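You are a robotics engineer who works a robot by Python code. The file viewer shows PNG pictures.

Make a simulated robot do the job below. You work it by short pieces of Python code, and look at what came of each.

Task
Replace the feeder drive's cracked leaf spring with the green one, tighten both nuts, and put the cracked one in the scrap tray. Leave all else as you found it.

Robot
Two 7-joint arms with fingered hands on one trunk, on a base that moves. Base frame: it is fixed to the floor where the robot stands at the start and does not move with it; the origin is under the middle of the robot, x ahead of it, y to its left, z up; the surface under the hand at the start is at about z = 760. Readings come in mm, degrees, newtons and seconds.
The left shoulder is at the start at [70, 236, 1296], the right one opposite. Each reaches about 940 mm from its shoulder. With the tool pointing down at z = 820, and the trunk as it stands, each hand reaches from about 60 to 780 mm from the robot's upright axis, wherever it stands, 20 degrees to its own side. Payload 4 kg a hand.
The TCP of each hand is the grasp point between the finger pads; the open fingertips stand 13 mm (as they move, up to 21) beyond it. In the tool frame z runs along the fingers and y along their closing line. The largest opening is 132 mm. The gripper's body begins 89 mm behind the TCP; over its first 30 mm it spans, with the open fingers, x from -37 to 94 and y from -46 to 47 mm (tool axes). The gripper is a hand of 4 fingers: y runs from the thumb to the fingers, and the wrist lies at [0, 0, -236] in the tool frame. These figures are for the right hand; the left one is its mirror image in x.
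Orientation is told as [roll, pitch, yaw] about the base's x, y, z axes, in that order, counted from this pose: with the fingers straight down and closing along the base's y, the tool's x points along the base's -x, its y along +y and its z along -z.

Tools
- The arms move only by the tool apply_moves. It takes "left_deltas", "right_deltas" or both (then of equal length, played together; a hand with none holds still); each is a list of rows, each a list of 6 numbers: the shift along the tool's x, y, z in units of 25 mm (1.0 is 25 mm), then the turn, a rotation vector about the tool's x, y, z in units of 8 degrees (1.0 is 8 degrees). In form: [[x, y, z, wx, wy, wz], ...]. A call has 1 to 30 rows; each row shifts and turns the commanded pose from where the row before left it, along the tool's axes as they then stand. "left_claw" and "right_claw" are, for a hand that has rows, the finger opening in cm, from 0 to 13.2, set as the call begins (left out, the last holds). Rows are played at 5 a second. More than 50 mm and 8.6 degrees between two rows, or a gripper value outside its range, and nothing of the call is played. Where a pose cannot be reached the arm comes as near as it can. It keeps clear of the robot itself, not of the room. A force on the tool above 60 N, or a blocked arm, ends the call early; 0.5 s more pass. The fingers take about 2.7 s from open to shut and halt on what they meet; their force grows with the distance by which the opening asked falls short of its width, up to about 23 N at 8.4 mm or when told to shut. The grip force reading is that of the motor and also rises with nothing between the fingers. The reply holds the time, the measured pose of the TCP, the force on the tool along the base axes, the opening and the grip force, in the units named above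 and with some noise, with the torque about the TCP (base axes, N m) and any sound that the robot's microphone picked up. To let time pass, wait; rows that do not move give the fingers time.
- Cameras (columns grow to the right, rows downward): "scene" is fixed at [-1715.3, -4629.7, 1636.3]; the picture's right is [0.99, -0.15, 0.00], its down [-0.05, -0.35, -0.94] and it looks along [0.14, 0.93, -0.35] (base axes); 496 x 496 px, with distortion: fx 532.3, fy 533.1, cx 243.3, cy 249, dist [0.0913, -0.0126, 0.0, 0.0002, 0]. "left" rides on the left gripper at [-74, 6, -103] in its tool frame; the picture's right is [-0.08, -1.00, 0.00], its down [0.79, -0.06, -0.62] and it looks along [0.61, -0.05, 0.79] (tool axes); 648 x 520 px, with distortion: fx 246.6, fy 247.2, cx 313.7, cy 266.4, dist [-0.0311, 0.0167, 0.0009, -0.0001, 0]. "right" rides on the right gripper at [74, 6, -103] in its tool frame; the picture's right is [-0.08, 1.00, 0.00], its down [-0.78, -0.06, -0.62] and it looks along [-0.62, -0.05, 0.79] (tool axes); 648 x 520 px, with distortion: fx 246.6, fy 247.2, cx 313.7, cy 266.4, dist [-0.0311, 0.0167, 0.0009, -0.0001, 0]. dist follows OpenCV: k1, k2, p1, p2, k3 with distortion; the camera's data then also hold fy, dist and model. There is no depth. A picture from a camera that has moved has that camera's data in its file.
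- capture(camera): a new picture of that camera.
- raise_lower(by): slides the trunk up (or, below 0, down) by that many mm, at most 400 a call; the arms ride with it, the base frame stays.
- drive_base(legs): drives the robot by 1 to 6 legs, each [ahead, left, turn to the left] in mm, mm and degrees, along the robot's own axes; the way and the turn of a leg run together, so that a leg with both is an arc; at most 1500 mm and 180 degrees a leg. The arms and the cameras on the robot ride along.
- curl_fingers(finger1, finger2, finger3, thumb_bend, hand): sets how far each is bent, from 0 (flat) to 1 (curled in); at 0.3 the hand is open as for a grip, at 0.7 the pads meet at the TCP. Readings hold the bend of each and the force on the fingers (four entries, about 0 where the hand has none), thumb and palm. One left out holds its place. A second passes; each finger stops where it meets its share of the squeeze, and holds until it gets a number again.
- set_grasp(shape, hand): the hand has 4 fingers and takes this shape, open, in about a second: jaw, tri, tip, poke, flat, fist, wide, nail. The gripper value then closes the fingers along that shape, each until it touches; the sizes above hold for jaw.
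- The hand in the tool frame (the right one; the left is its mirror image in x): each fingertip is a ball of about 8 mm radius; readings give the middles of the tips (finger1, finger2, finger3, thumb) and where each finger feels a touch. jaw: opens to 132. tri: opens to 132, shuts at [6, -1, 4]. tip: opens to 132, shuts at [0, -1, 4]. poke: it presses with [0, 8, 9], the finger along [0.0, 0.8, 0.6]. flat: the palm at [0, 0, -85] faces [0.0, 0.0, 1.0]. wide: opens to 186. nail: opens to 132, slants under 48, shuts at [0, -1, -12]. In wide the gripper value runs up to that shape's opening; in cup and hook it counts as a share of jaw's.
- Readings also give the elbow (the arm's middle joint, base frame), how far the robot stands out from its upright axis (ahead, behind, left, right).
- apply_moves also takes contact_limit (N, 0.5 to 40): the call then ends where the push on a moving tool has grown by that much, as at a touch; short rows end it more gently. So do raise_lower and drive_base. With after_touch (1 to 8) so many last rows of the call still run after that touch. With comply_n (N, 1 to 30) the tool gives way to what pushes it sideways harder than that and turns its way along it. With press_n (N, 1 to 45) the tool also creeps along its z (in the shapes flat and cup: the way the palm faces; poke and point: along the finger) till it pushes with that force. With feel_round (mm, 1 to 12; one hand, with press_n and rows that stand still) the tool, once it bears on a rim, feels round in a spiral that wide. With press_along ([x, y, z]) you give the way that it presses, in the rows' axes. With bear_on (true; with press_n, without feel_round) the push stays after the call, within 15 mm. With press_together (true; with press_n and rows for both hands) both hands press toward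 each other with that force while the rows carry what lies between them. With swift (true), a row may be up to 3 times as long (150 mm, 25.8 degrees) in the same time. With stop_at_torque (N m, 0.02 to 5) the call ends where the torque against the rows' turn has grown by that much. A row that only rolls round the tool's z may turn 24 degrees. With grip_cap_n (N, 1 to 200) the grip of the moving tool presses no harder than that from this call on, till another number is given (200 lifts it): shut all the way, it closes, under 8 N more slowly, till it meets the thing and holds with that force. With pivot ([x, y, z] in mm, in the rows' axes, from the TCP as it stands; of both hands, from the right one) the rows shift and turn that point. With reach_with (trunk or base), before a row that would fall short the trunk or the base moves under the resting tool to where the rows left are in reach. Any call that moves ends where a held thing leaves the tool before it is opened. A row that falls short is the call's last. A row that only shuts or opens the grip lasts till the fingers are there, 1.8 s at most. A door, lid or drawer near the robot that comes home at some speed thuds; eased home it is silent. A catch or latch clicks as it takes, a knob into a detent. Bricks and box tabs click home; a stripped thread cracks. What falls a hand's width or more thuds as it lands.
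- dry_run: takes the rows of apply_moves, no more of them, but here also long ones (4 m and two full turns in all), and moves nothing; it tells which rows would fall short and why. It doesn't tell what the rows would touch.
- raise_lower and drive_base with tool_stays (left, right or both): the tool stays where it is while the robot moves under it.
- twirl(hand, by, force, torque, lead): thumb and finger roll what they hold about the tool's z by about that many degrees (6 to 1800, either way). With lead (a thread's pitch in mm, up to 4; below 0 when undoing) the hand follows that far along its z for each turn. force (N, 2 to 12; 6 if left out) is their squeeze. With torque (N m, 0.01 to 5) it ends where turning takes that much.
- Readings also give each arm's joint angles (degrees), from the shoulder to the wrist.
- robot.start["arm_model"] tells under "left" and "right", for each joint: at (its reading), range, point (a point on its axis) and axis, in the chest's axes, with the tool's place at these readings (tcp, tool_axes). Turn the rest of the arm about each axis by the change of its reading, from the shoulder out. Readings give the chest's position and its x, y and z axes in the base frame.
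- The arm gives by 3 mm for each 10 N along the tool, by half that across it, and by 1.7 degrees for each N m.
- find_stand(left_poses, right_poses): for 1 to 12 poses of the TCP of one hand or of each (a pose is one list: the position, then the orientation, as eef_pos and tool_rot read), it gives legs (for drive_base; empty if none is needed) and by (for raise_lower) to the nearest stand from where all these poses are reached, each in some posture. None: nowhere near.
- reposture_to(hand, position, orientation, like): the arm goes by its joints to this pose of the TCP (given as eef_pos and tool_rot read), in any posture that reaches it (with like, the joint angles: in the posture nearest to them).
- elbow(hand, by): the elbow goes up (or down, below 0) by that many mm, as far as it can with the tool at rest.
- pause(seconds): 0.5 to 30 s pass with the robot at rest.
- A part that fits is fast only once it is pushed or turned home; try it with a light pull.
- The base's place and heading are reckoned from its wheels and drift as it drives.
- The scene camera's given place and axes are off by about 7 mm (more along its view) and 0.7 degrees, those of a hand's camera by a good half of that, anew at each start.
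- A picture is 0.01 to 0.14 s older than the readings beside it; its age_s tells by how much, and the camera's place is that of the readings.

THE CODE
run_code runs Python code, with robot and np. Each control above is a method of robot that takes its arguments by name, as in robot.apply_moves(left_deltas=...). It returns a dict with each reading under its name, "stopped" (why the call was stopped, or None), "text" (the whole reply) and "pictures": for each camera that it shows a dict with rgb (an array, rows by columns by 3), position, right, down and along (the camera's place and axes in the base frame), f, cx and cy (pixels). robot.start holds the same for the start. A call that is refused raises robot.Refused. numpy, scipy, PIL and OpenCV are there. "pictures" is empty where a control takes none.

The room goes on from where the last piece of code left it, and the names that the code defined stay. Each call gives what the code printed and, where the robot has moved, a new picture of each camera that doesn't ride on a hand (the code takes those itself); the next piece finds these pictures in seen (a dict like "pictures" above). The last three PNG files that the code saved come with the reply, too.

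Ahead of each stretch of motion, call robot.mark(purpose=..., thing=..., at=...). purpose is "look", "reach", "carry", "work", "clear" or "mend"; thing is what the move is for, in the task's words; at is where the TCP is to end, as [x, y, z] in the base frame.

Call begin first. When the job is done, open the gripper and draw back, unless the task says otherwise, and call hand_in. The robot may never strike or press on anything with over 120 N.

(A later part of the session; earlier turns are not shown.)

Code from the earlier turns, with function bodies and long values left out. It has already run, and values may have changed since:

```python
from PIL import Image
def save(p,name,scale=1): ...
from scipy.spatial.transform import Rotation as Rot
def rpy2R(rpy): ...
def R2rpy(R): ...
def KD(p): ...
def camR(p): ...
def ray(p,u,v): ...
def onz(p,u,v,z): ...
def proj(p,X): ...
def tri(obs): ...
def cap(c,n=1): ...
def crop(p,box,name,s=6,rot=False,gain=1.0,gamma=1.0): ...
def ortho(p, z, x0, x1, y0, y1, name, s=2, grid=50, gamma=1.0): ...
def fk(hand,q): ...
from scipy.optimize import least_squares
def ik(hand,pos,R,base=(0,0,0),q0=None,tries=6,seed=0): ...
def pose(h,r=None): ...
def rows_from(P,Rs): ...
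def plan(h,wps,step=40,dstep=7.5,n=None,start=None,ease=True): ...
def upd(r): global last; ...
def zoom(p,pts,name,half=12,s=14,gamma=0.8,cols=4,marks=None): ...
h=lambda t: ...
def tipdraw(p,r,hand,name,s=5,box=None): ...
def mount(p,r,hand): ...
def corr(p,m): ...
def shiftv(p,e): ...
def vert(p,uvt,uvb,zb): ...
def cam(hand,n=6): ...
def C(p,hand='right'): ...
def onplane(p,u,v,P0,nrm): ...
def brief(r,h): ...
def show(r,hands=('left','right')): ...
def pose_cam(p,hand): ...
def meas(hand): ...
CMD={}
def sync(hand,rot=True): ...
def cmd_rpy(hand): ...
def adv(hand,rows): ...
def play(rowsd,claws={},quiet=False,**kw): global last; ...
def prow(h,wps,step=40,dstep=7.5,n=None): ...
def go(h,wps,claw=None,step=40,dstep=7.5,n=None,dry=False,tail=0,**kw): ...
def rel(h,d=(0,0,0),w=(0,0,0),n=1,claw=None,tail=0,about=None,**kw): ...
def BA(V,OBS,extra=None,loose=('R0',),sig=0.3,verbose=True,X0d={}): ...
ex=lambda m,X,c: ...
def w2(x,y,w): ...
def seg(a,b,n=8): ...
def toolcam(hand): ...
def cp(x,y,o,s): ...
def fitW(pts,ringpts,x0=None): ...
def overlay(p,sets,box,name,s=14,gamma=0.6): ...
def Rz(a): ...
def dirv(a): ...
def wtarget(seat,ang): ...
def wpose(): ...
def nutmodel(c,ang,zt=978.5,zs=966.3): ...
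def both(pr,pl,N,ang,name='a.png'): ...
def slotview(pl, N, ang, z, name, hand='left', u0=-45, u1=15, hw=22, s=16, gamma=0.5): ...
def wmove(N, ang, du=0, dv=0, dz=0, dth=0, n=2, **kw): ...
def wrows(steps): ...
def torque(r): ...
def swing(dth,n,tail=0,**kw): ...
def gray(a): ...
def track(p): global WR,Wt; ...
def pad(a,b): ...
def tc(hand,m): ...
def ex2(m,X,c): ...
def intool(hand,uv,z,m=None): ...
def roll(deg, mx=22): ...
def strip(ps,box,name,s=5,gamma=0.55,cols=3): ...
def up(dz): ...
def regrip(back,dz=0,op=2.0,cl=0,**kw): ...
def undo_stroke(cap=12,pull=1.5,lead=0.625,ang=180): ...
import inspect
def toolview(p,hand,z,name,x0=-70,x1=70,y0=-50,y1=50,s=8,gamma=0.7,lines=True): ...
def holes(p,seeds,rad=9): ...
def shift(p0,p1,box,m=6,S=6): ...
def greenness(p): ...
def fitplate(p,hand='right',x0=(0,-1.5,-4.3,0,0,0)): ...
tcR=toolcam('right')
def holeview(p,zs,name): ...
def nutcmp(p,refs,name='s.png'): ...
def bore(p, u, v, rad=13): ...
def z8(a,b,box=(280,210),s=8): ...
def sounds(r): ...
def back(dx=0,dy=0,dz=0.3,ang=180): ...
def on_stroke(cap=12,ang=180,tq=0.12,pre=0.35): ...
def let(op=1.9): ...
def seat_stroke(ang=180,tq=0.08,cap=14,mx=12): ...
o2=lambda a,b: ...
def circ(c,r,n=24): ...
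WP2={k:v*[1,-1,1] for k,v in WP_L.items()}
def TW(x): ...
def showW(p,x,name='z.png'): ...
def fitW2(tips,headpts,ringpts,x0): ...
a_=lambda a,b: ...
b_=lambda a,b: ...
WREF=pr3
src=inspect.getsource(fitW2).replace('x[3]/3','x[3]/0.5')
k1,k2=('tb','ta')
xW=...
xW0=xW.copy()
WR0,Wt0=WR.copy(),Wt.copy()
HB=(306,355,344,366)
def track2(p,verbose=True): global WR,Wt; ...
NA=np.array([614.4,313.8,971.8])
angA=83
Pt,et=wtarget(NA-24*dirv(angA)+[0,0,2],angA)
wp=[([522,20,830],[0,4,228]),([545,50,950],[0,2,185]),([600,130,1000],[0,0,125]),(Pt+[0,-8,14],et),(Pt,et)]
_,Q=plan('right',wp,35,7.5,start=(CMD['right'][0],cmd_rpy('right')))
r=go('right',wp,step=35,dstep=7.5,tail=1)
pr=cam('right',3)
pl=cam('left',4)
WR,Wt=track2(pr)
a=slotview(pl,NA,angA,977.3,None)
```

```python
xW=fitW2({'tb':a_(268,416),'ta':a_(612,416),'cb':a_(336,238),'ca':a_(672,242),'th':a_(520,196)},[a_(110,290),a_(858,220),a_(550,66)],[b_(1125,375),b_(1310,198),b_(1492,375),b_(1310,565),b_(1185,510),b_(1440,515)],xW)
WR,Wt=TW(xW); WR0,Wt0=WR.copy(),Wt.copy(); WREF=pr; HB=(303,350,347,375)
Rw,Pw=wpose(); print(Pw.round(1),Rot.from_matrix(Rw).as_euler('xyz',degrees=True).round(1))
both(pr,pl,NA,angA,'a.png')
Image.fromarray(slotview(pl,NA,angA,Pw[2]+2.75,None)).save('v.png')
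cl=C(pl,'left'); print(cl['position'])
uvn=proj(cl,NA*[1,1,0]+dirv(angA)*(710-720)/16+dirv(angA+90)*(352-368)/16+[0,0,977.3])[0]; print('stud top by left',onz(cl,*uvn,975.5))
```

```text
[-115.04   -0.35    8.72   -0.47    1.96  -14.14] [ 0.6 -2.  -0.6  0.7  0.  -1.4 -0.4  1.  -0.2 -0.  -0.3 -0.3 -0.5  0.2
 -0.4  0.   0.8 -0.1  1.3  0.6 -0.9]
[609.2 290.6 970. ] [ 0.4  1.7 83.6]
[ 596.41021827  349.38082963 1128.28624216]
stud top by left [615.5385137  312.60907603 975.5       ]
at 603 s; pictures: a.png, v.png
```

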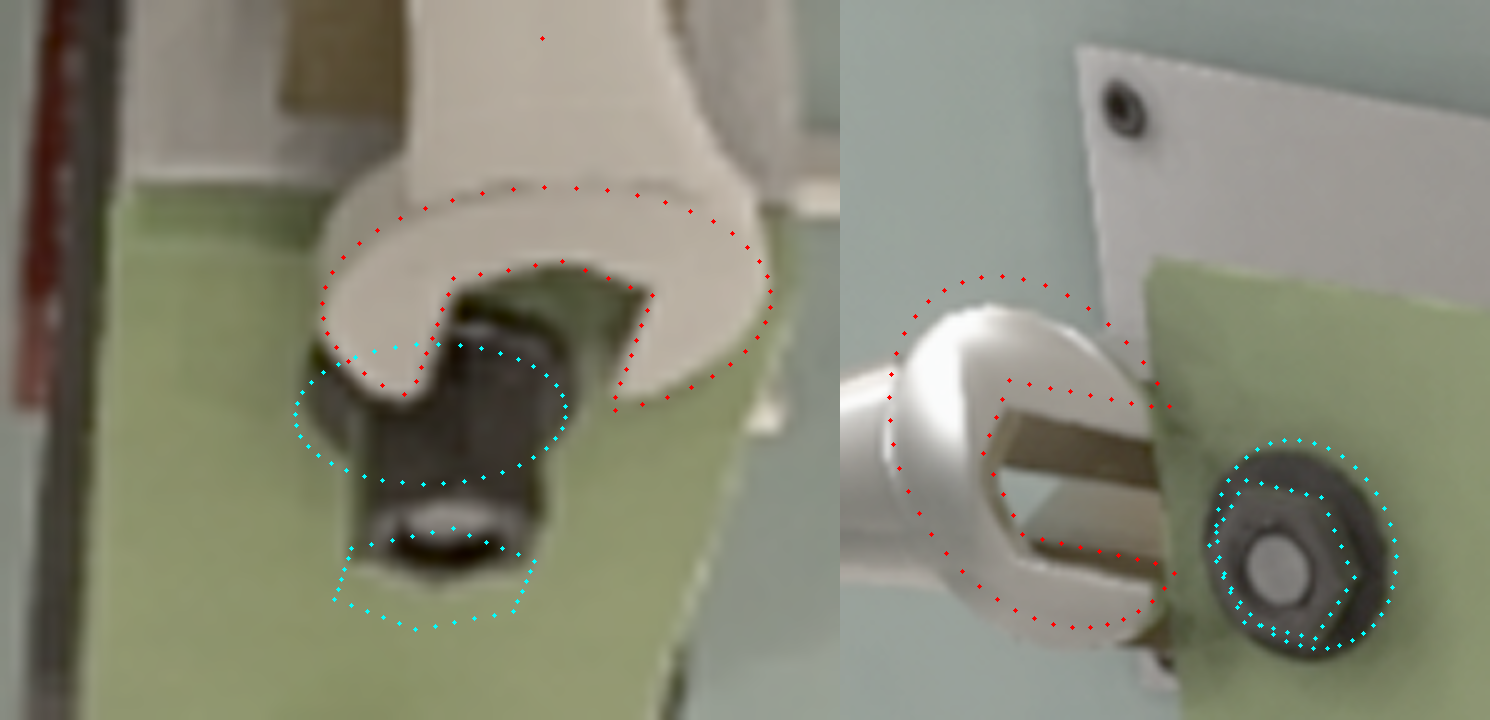

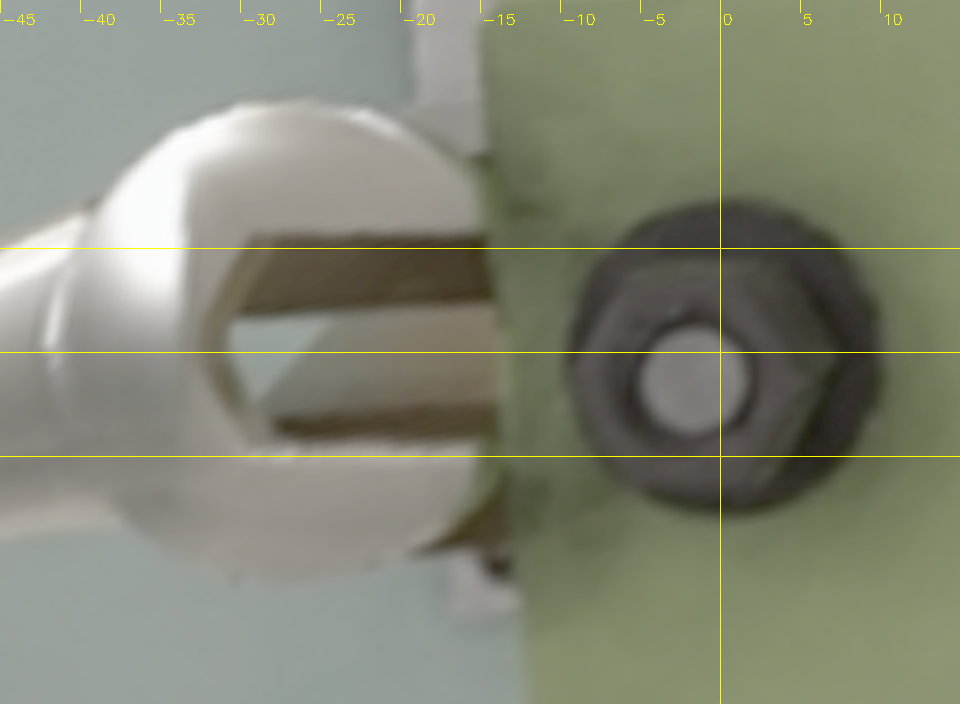

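```python
def relheight(pr,uv,du,dv):
    # stud top's height over the wrench's mid plane, given where it lies ahead of the seat
    Pc,Rc=pose_cam(pr,'right'); S=Pc+Rc@Wt; ang=np.degrees(np.arctan2((Rc@WR)[1,0],(Rc@WR)[0,0]))
    N=S+du*dirv(ang)+dv*dirv(ang+90); c=C(pr)
    s=least_squares(lambda x:proj(c,N+[0,0,x[0]]+x[1]*dirv(ang+90))[0]-uv,[4,0]); return s.x.round(2)
u0,v0=proj(C(pr),NA)[0].astype(int)
print(relheight(pr,(u0-35+447/12-.5,v0-40+518/12-.5),23.8,-1.75))
zoom(pr,[(u0-35+447/12-.5,v0-40+518/12-.5)],'z.png',half=14,s=24,cols=1,gamma=0.5)
```

```text
[ 4.62 -0.39]
at 603 s; pictures: z.png
```

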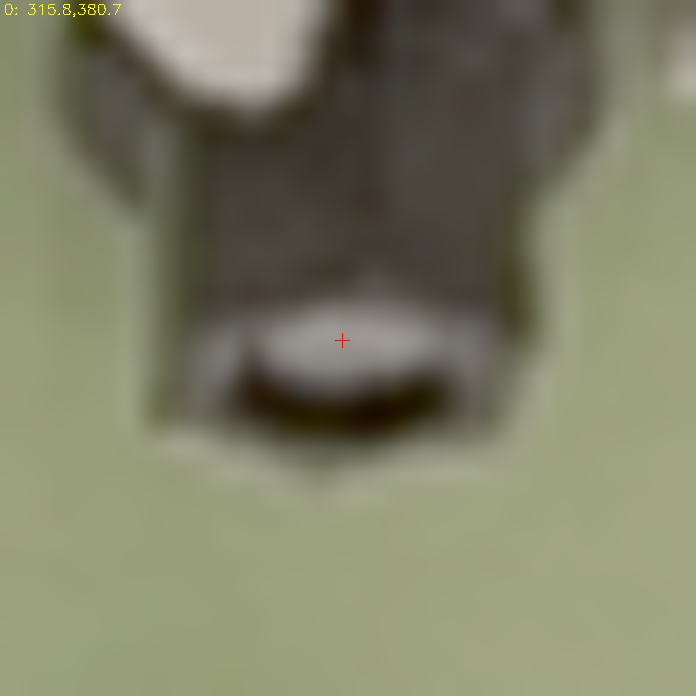

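```python
robot.mark(purpose='work',thing='near nut',at=[629,199,975])
Pc,Rc=CMD['right']
r=rel('right',10*dirv(angA)-1.85*dirv(angA+90)+[0,0,0.7],-1.7*dirv(angA+90)+[0,0,0.3],n=3,about=Pc+Rc@Wt,tail=1)
pr=cam('right',2); pl=cam('left',3); WR,Wt=track2(pr)
Rw,Pw=wpose(); print(Pw.round(1),Rot.from_matrix(Rw).as_euler('xyz',degrees=True).round(1))
Image.fromarray(slotview(pl,NA,angA,975,None)).save('v.png'); both(pr,pl,NA,angA,'a.png')
```

```text
t 604.2 stopped: None
  right [629.6, 185.1, 976.8] [0.2, -2.5, 98.1] F [1.1, -2.3, -1.6] M [-0.06, -0.01, -0.02] gap 8.7 grip 22.7
  cmd right [629.2 185.  976.2] [ 0.3 -2.  97.7]
track 0.89 (-0.5, -0.5) [0.25 0.21] [-115.    -0.8    9.2]
[613.4 300.1 972.7] [ 0.3 -0.1 83.8]
at 604 s; pictures: scene, v.png, a.png
```

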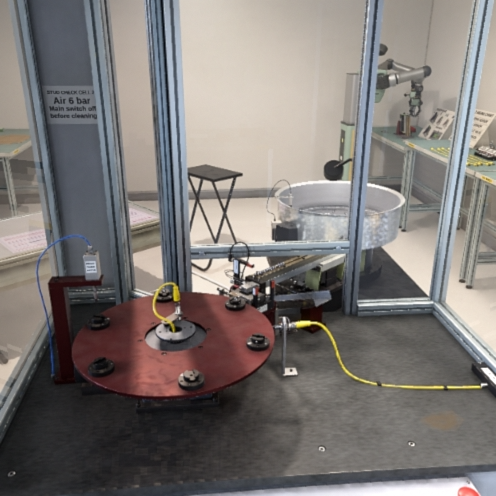

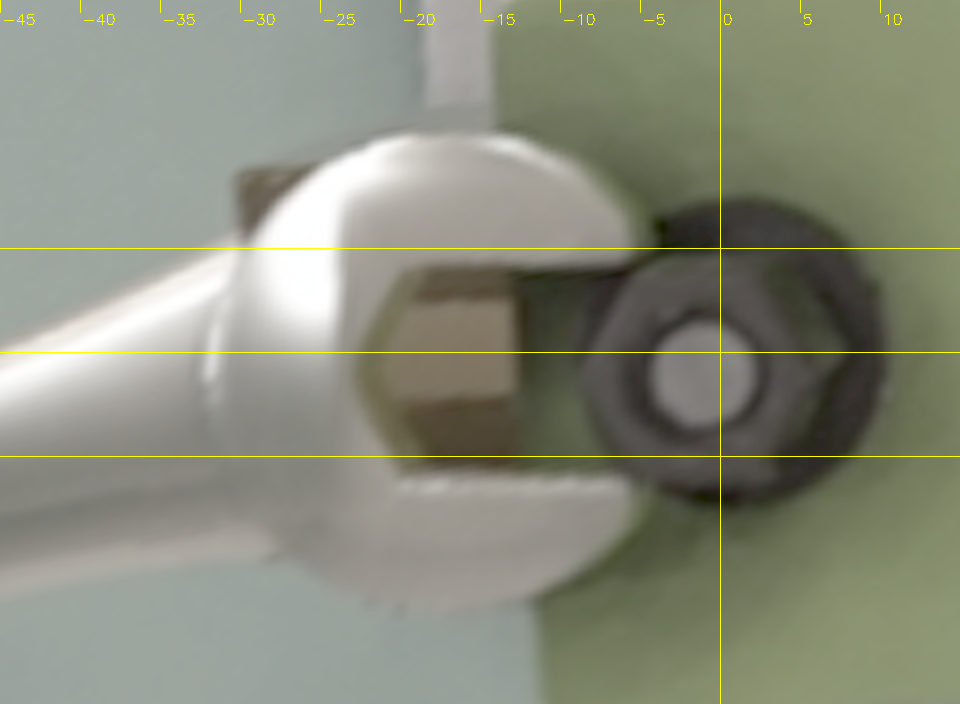

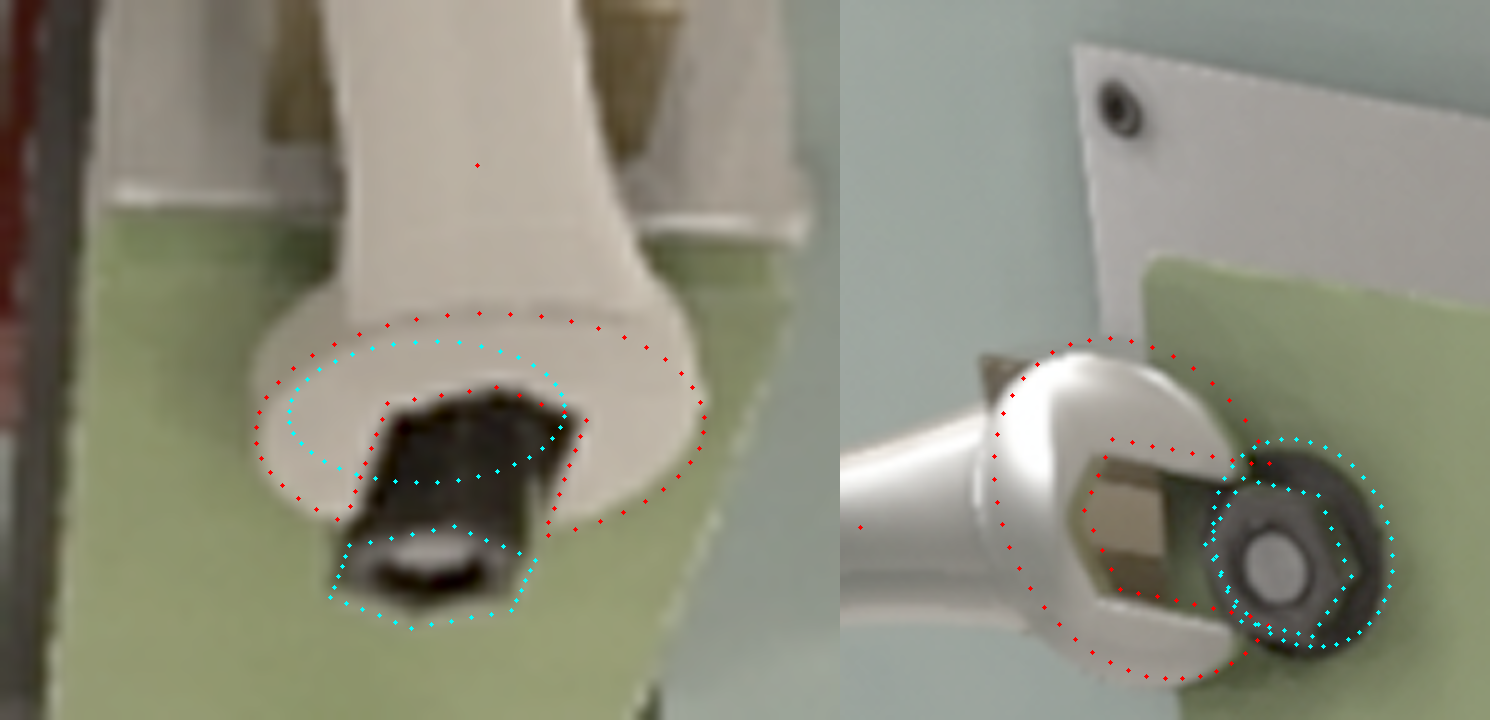

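```python
r=rel('right',13.3*dirv(angA)+[0,0,0.3],n=5,tail=1,contact_limit=5); brief(r,'right')
pr=cam('right',2); pl=cam('left',2); track2(pr)
Image.fromarray(slotview(pl,NA,angA,975,None)).save('v.png'); both(pr,pl,NA,angA,'a.png')
```

```text
t 605.3 stopped: stopped in row 3 (right hand): the force on the tool changed by as much as was asked; the commanded pose now lies on the row's line, as far along as the tool got
  right [627.9, 186.8, 976.9] [0.3, -2.2, 98.2] F [-0.4, -3.2, -1.2] M [-0.05, 0.02, 0.01] gap 8.6 grip 23.0
  cmd right [628.1 186.8 976.7] [ 0.3 -2.  97.7]
    bend [0.69, 0.68, 0.68, 0.67]
    finger forces [7.4, 7.3, 7.2, 0.1, 21.5, 0.0]
    fingertips [[23.3, 10.1, 4.5], [0.0, 10.5, 4.3], [-23.4, 11.8, 5.0], [-0.2, -13.5, 3.8]]
    touch [[24.0, 5.5, 4.3], [0.4, 4.8, 4.4], [-23.9, 5.8, 5.3], [-0.1, -8.3, 3.9]]
    joint angles [104.2, 11.0, -109.7, 96.1, -69.4, 12.7, -12.9]
track 0.89 (-1.0, 0.33) [-0.13  0.44] [-115.    -1.2    8.5]
at 605 s; pictures: scene, v.png, a.png
```

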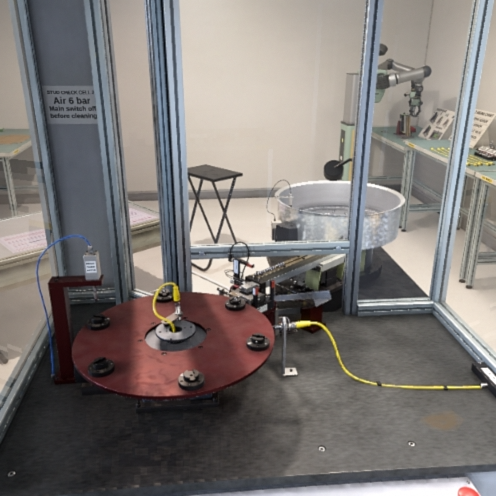

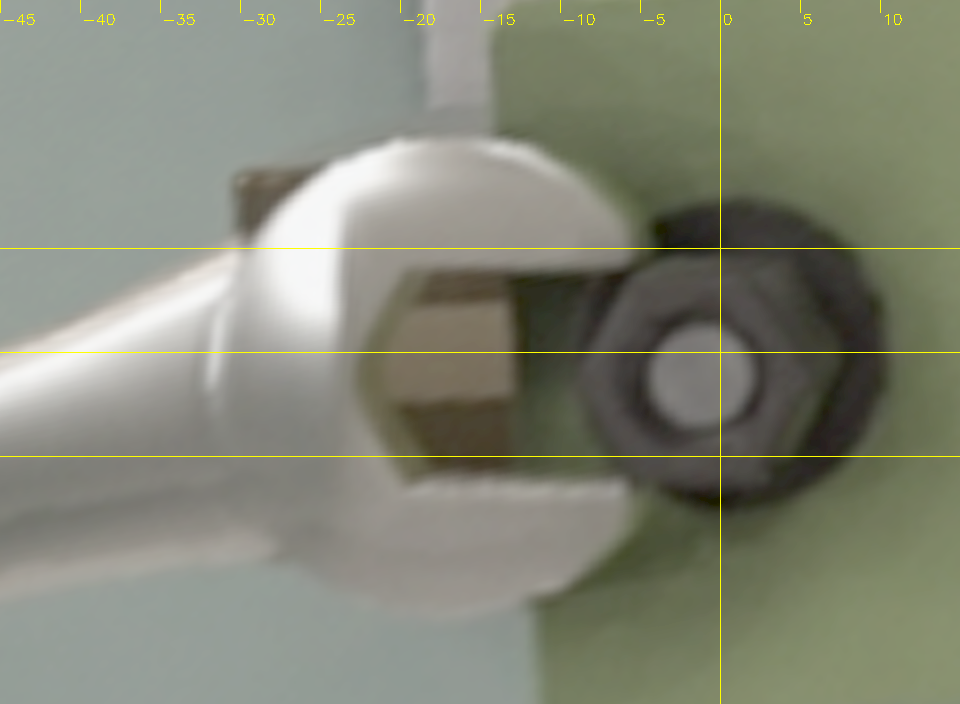

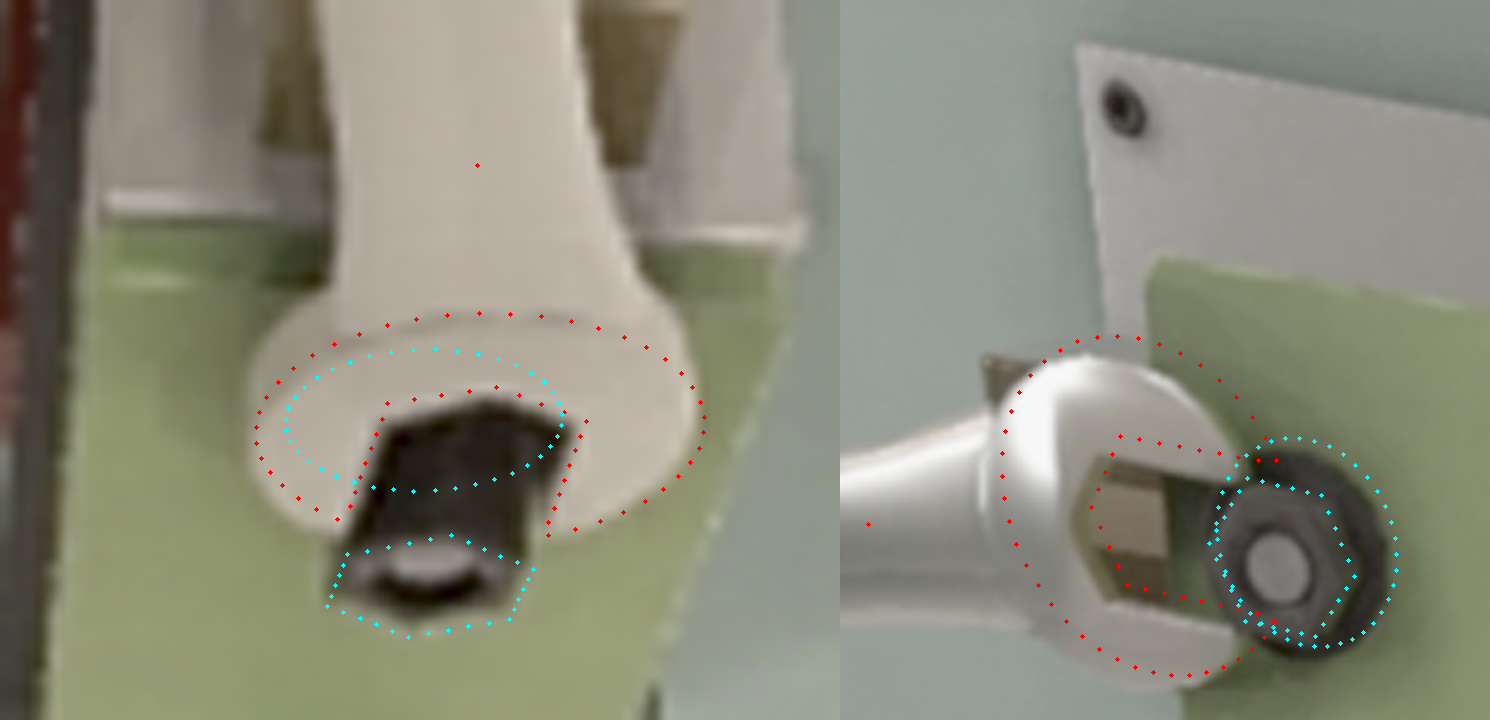

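```python
r=rel('right',-2.0*dirv(angA)+0.5*dirv(angA+90),n=1,tail=2); 
pr=cam('right',2); pl=cam('left',3); WR,Wt=track2(pr)
a=slotview(pl,NA,angA,974.5,None,u0=-28,u1=12,hw=16,s=26); Image.fromarray(a).save('v.png')
```

```text
t 606.8 stopped: None
  right [626.8, 185.7, 976.5] [0.2, -2.4, 98.1] F [0.6, -0.7, -1.4] M [-0.07, -0.02, 0.01] gap 8.5 grip 23.0
  > left_mean force: [0.01, 0.16, 0.17]
  > right_mean force: [0.27, -0.97, -0.66]
  cmd right [627.3 184.8 976.7] [ 0.3 -2.  97.7]
track 0.89 (-2.17, -0.5) [0.3  0.93] [-115.    -2.2    9.3]
at 607 s; pictures: scene, v.png
```

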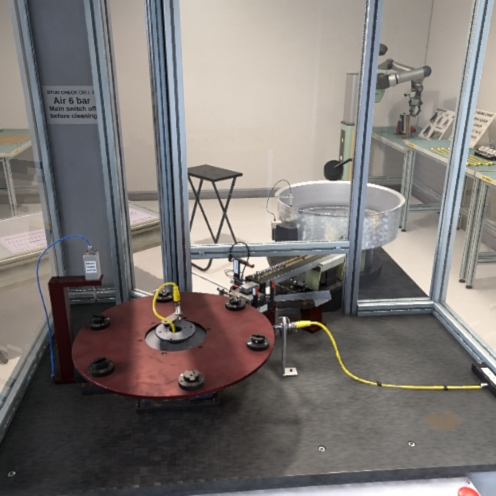

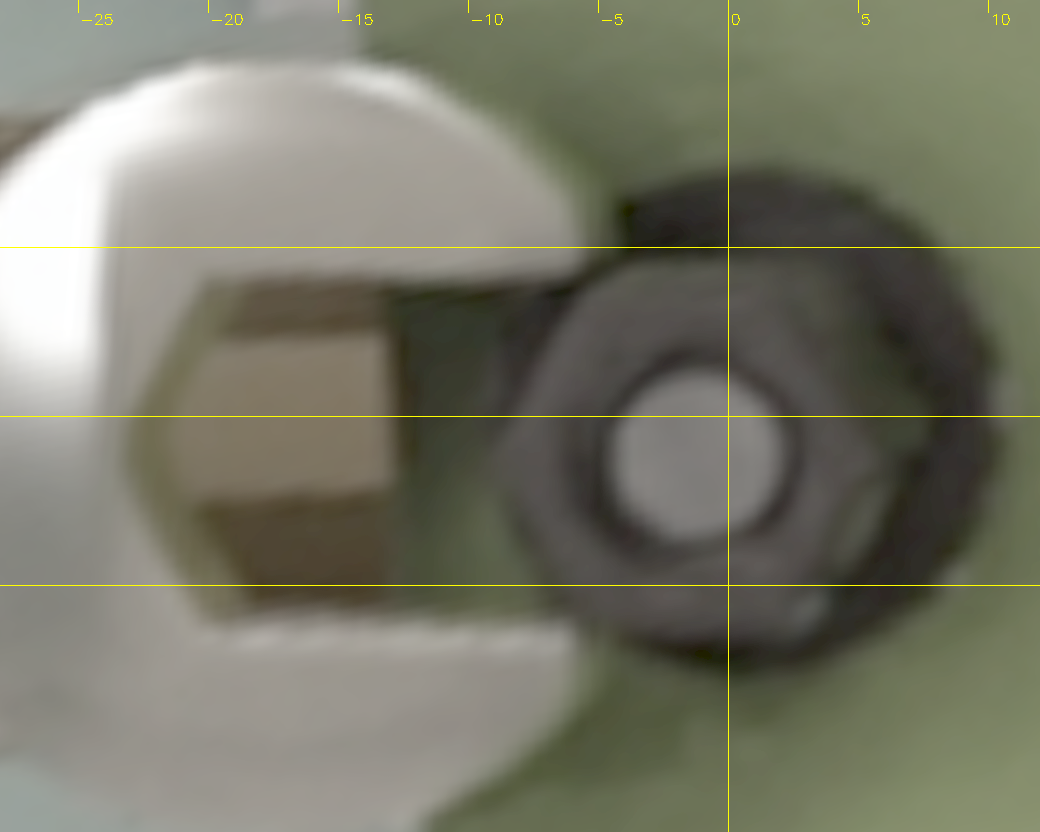

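```python
r=rel('right',-2.0*dirv(angA),n=1,tail=2); 
pr=cam('right',2); pl=cam('left',3); WR,Wt=track2(pr)
a=slotview(pl,NA,angA,974.5,None,u0=-28,u1=12,hw=16,s=26); Image.fromarray(a).save('v.png')
```

```text
t 607.6 stopped: None
  right [626.8, 184.4, 976.0] [0.3, -2.5, 98.3] F [0.7, -1.2, -0.6] M [-0.05, 0.03, -0.01] gap 8.5 grip 22.8
  > left_mean force: [0.0, 0.49, -0.1]
  > right_mean force: [-0.44, -0.01, -0.5]
  cmd right [627.1 182.9 976.7] [ 0.3 -2.  97.7]
track 0.91 (-1.67, 0.17) [-0.03  0.73] [-115.    -1.8    8.7]
at 608 s; pictures: scene, v.png
```

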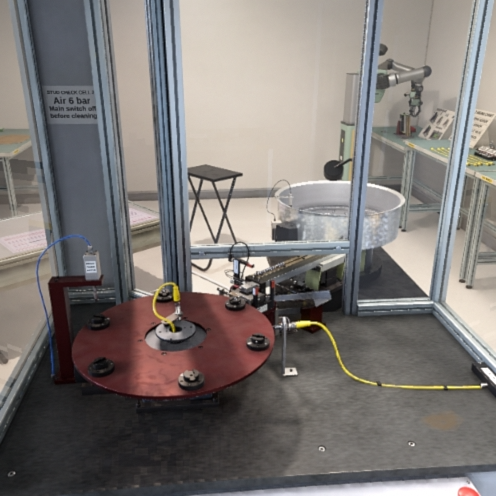

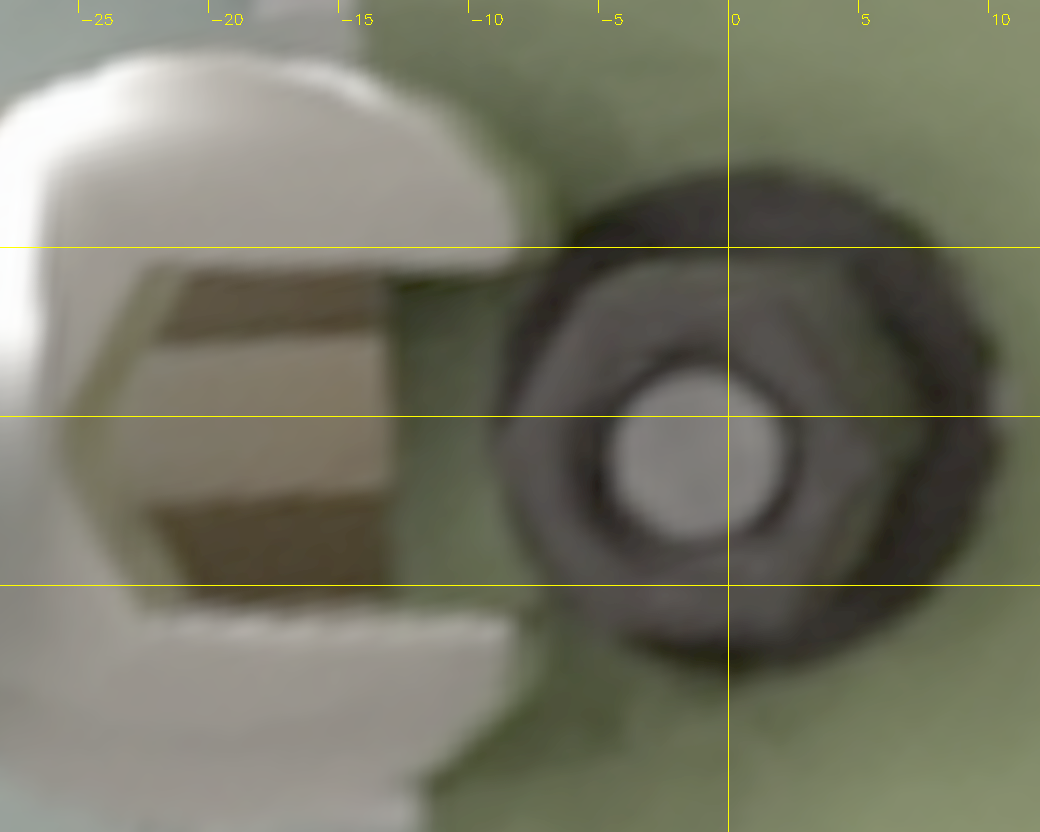

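```python
Pc,Rc=CMD['right']; seat=Pc+Rc@Wt
r=rel('right',1.8*dirv(angA)+0.1*dirv(angA+90),(0,0,1.0),n=1,about=seat,quiet=True)
r=rel('right',14.2*dirv(angA+0.5),n=7,tail=1,contact_limit=4); brief(r,'right')
pr=cam('right',2); pl=cam('left',3); WR,Wt=track2(pr)
a=slotview(pl,NA,angA,974.5,None,u0=-28,u1=12,hw=16,s=26); Image.fromarray(a).save('v.png'); both(pr,pl,NA,angA,'a.png')
```

```text
t 609.5 stopped: stopped in row 4 (right hand): the force on the tool changed by as much as was asked; the commanded pose now lies on the row's line, as far along as the tool got
  right [628.4, 186.2, 975.0] [0.5, -2.3, 98.9] F [0.7, -1.2, -1.5] M [-0.01, -0.02, -0.03] gap 8.5 grip 23.2
  cmd right [628.6 185.5 975.8] [ 0.3 -2.  98.7]
    bend [0.69, 0.69, 0.68, 0.67]
    finger forces [7.5, 7.2, 7.4, 0.1, 21.9, 0.0]
    fingertips [[23.3, 10.1, 4.5], [0.0, 10.5, 4.3], [-23.4, 11.8, 5.0], [-0.2, -13.5, 3.8]]
    touch [[23.7, 4.9, 3.7], [-0.3, 4.9, 4.4], [-23.4, 6.2, 4.6], [-0.1, -7.7, 3.6]]
    joint angles [104.2, 10.8, -109.8, 95.6, -69.5, 13.0, -14.0]
track 0.89 (-1.83, 0.67) [-0.26  0.8 ] [-115.    -2.     8.2]
at 609 s; pictures: scene, v.png, a.png
```

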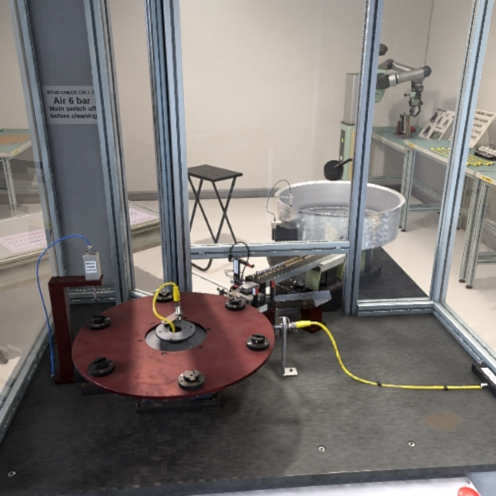

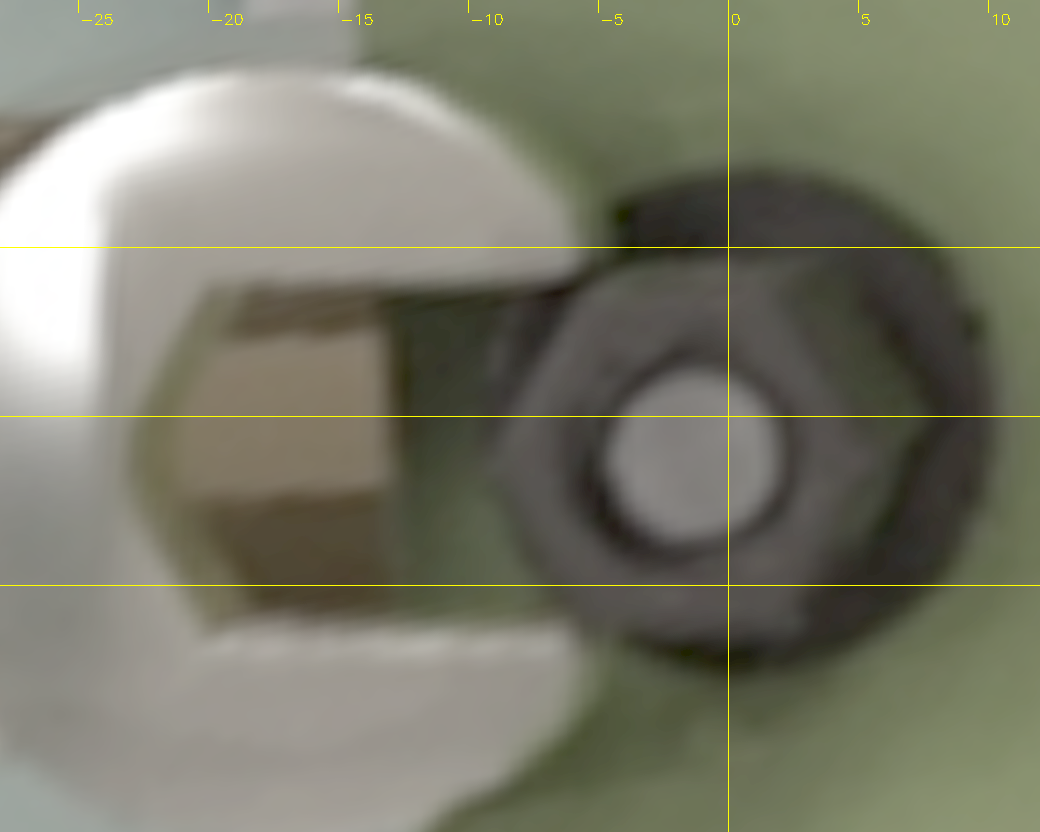

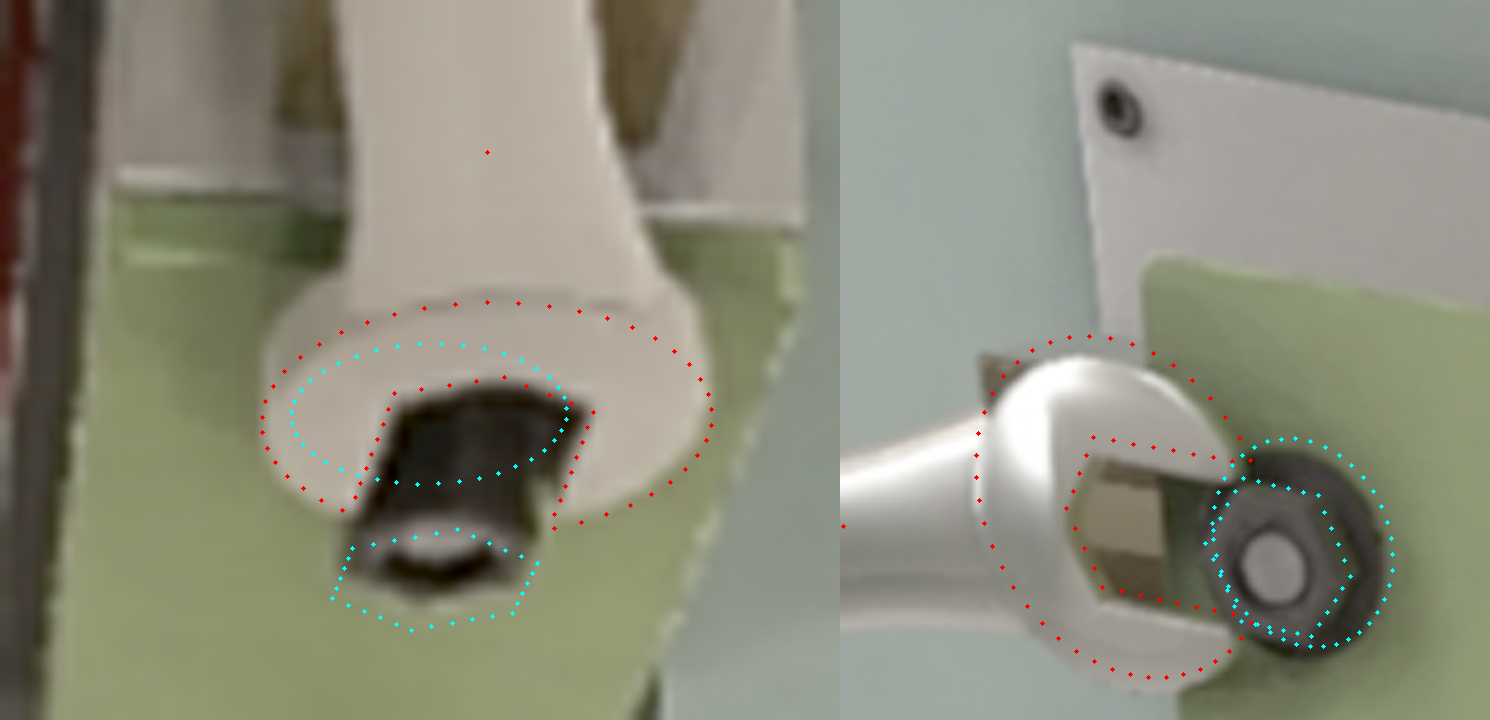

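```python
r=rel('right',1.2*dirv(angA)+1.6*dirv(angA+90),n=4,tail=2); 
pr=cam('right',2); pl=cam('left',2); WR,Wt=track2(pr)
a=slotview(pl,NA,angA,974.5,None,u0=-28,u1=12,hw=16,s=26); Image.fromarray(a).save('v.png')
```

```text
t 610.7 stopped: None
  right [629.4, 186.0, 977.5] [0.5, -2.2, 98.9] F [0.7, -5.2, -1.7] M [-0.06, 0.0, -0.01] gap 9.0 grip 22.8
  > left_mean force: [0.08, 0.02, -0.15]
  > right_mean force: [0.16, -3.77, -0.65]
  cmd right [627.2 186.9 975.8] [ 0.3 -2.  98.7]
track 0.89 (-2.83, 0.33) [-0.07  1.23] [-115.    -2.8    8.6]
at 611 s; pictures: scene, v.png
```

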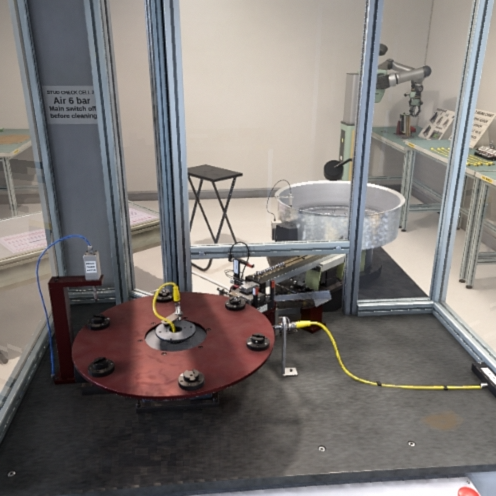

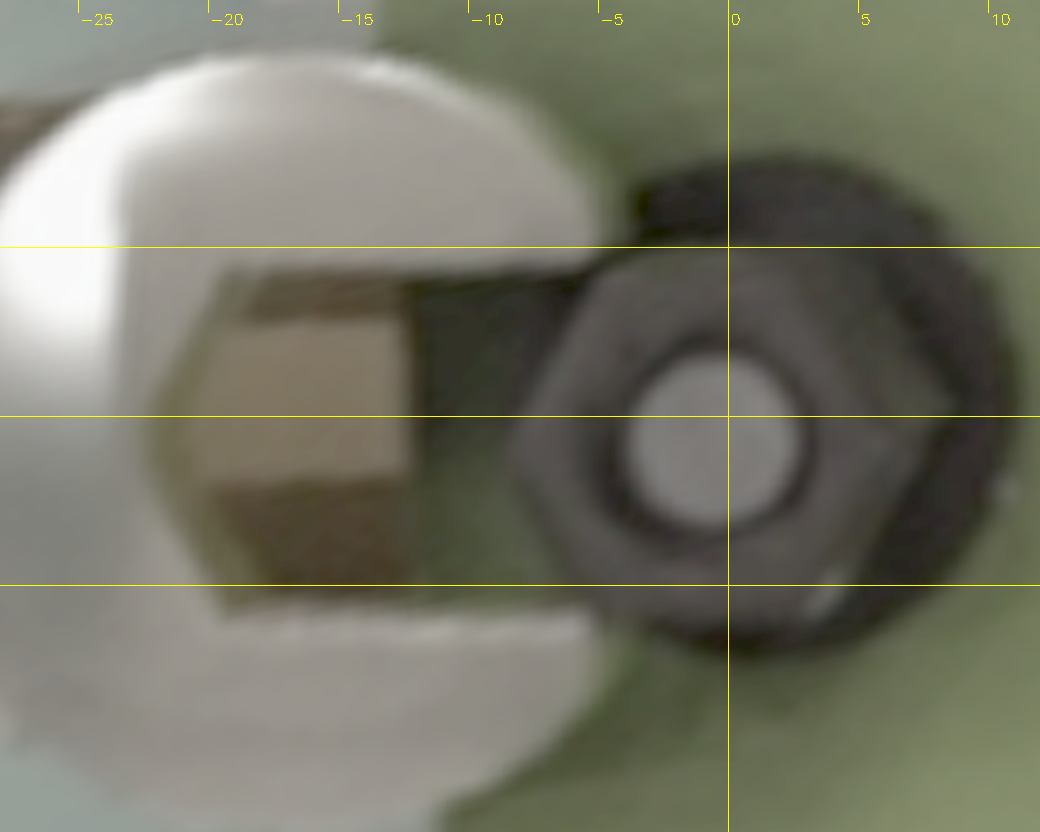

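```python
r=rel('right',-2.8*dirv(angA)-0.3*dirv(angA+90),n=2,tail=2); 
pr=cam('right',2); pl=cam('left',2); WR,Wt=track2(pr)
a=slotview(pl,NA,angA,974.5,None,u0=-28,u1=12,hw=16,s=26); Image.fromarray(a).save('v.png')
```

```text
t 611.6 stopped: None
  right [629.1, 185.7, 977.3] [0.4, -2.3, 99.0] F [-1.0, -1.0, -0.7] M [-0.05, 0.02, -0.03] gap 9.0 grip 22.7
  > left_mean force: [-0.07, -0.15, 0.49]
  > right_mean force: [0.12, -1.44, -0.82]
  cmd right [627.1 184.1 975.8] [ 0.3 -2.  98.7]
track 0.88 (-3.5, 0.83) [-0.3   1.53] [-115.    -3.4    8.1]
at 612 s; pictures: scene, v.png
```

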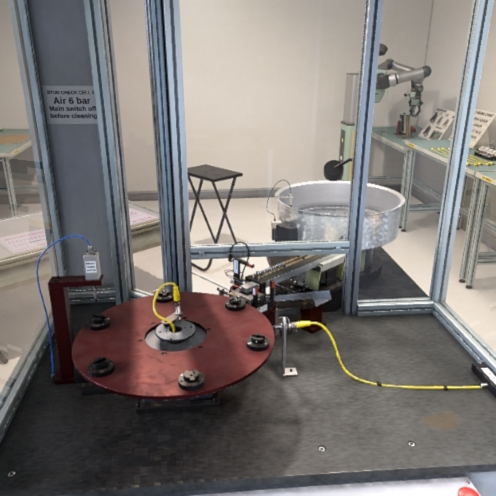

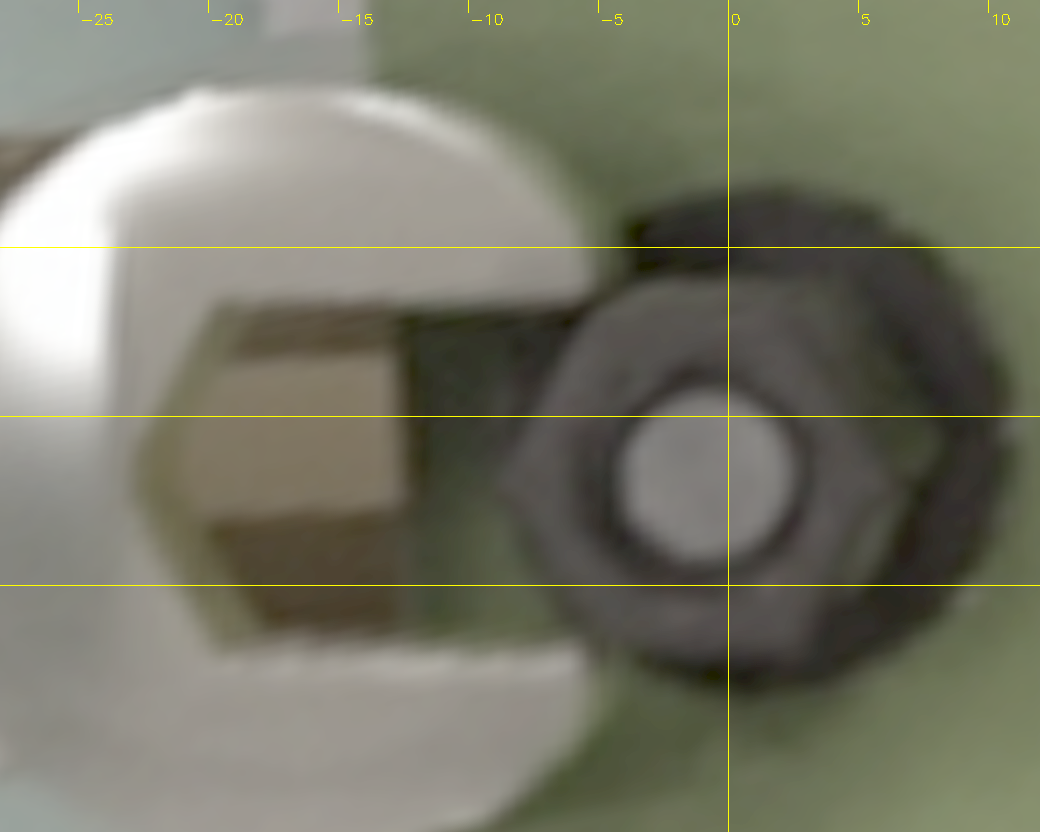

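```python
r=rel('right',-1.5*dirv(angA),n=2,tail=2); 
pr=cam('right',2); pl=cam('left',2); WR,Wt=track2(pr)
a=slotview(pl,NA,angA,974.5,None,u0=-28,u1=12,hw=16,s=26); Image.fromarray(a).save('v.png'); showW(pr,xW)
```

```text
t 612.5 stopped: None
  right [628.2, 185.7, 976.5] [0.4, -2.3, 99.0] F [-0.2, -0.2, -0.3] M [-0.04, -0.01, -0.02] gap 9.0 grip 23.0
  > left_mean force: [-0.04, -0.15, 0.5]
  > right_mean force: [0.37, -0.33, -0.94]
  cmd right [627.  182.6 975.8] [ 0.3 -2.  98.7]
track 0.87 (-3.83, 2.83) [-1.24  1.7 ] [-115.1   -3.8    6.2]
at 613 s; pictures: scene, v.png, z.png
```

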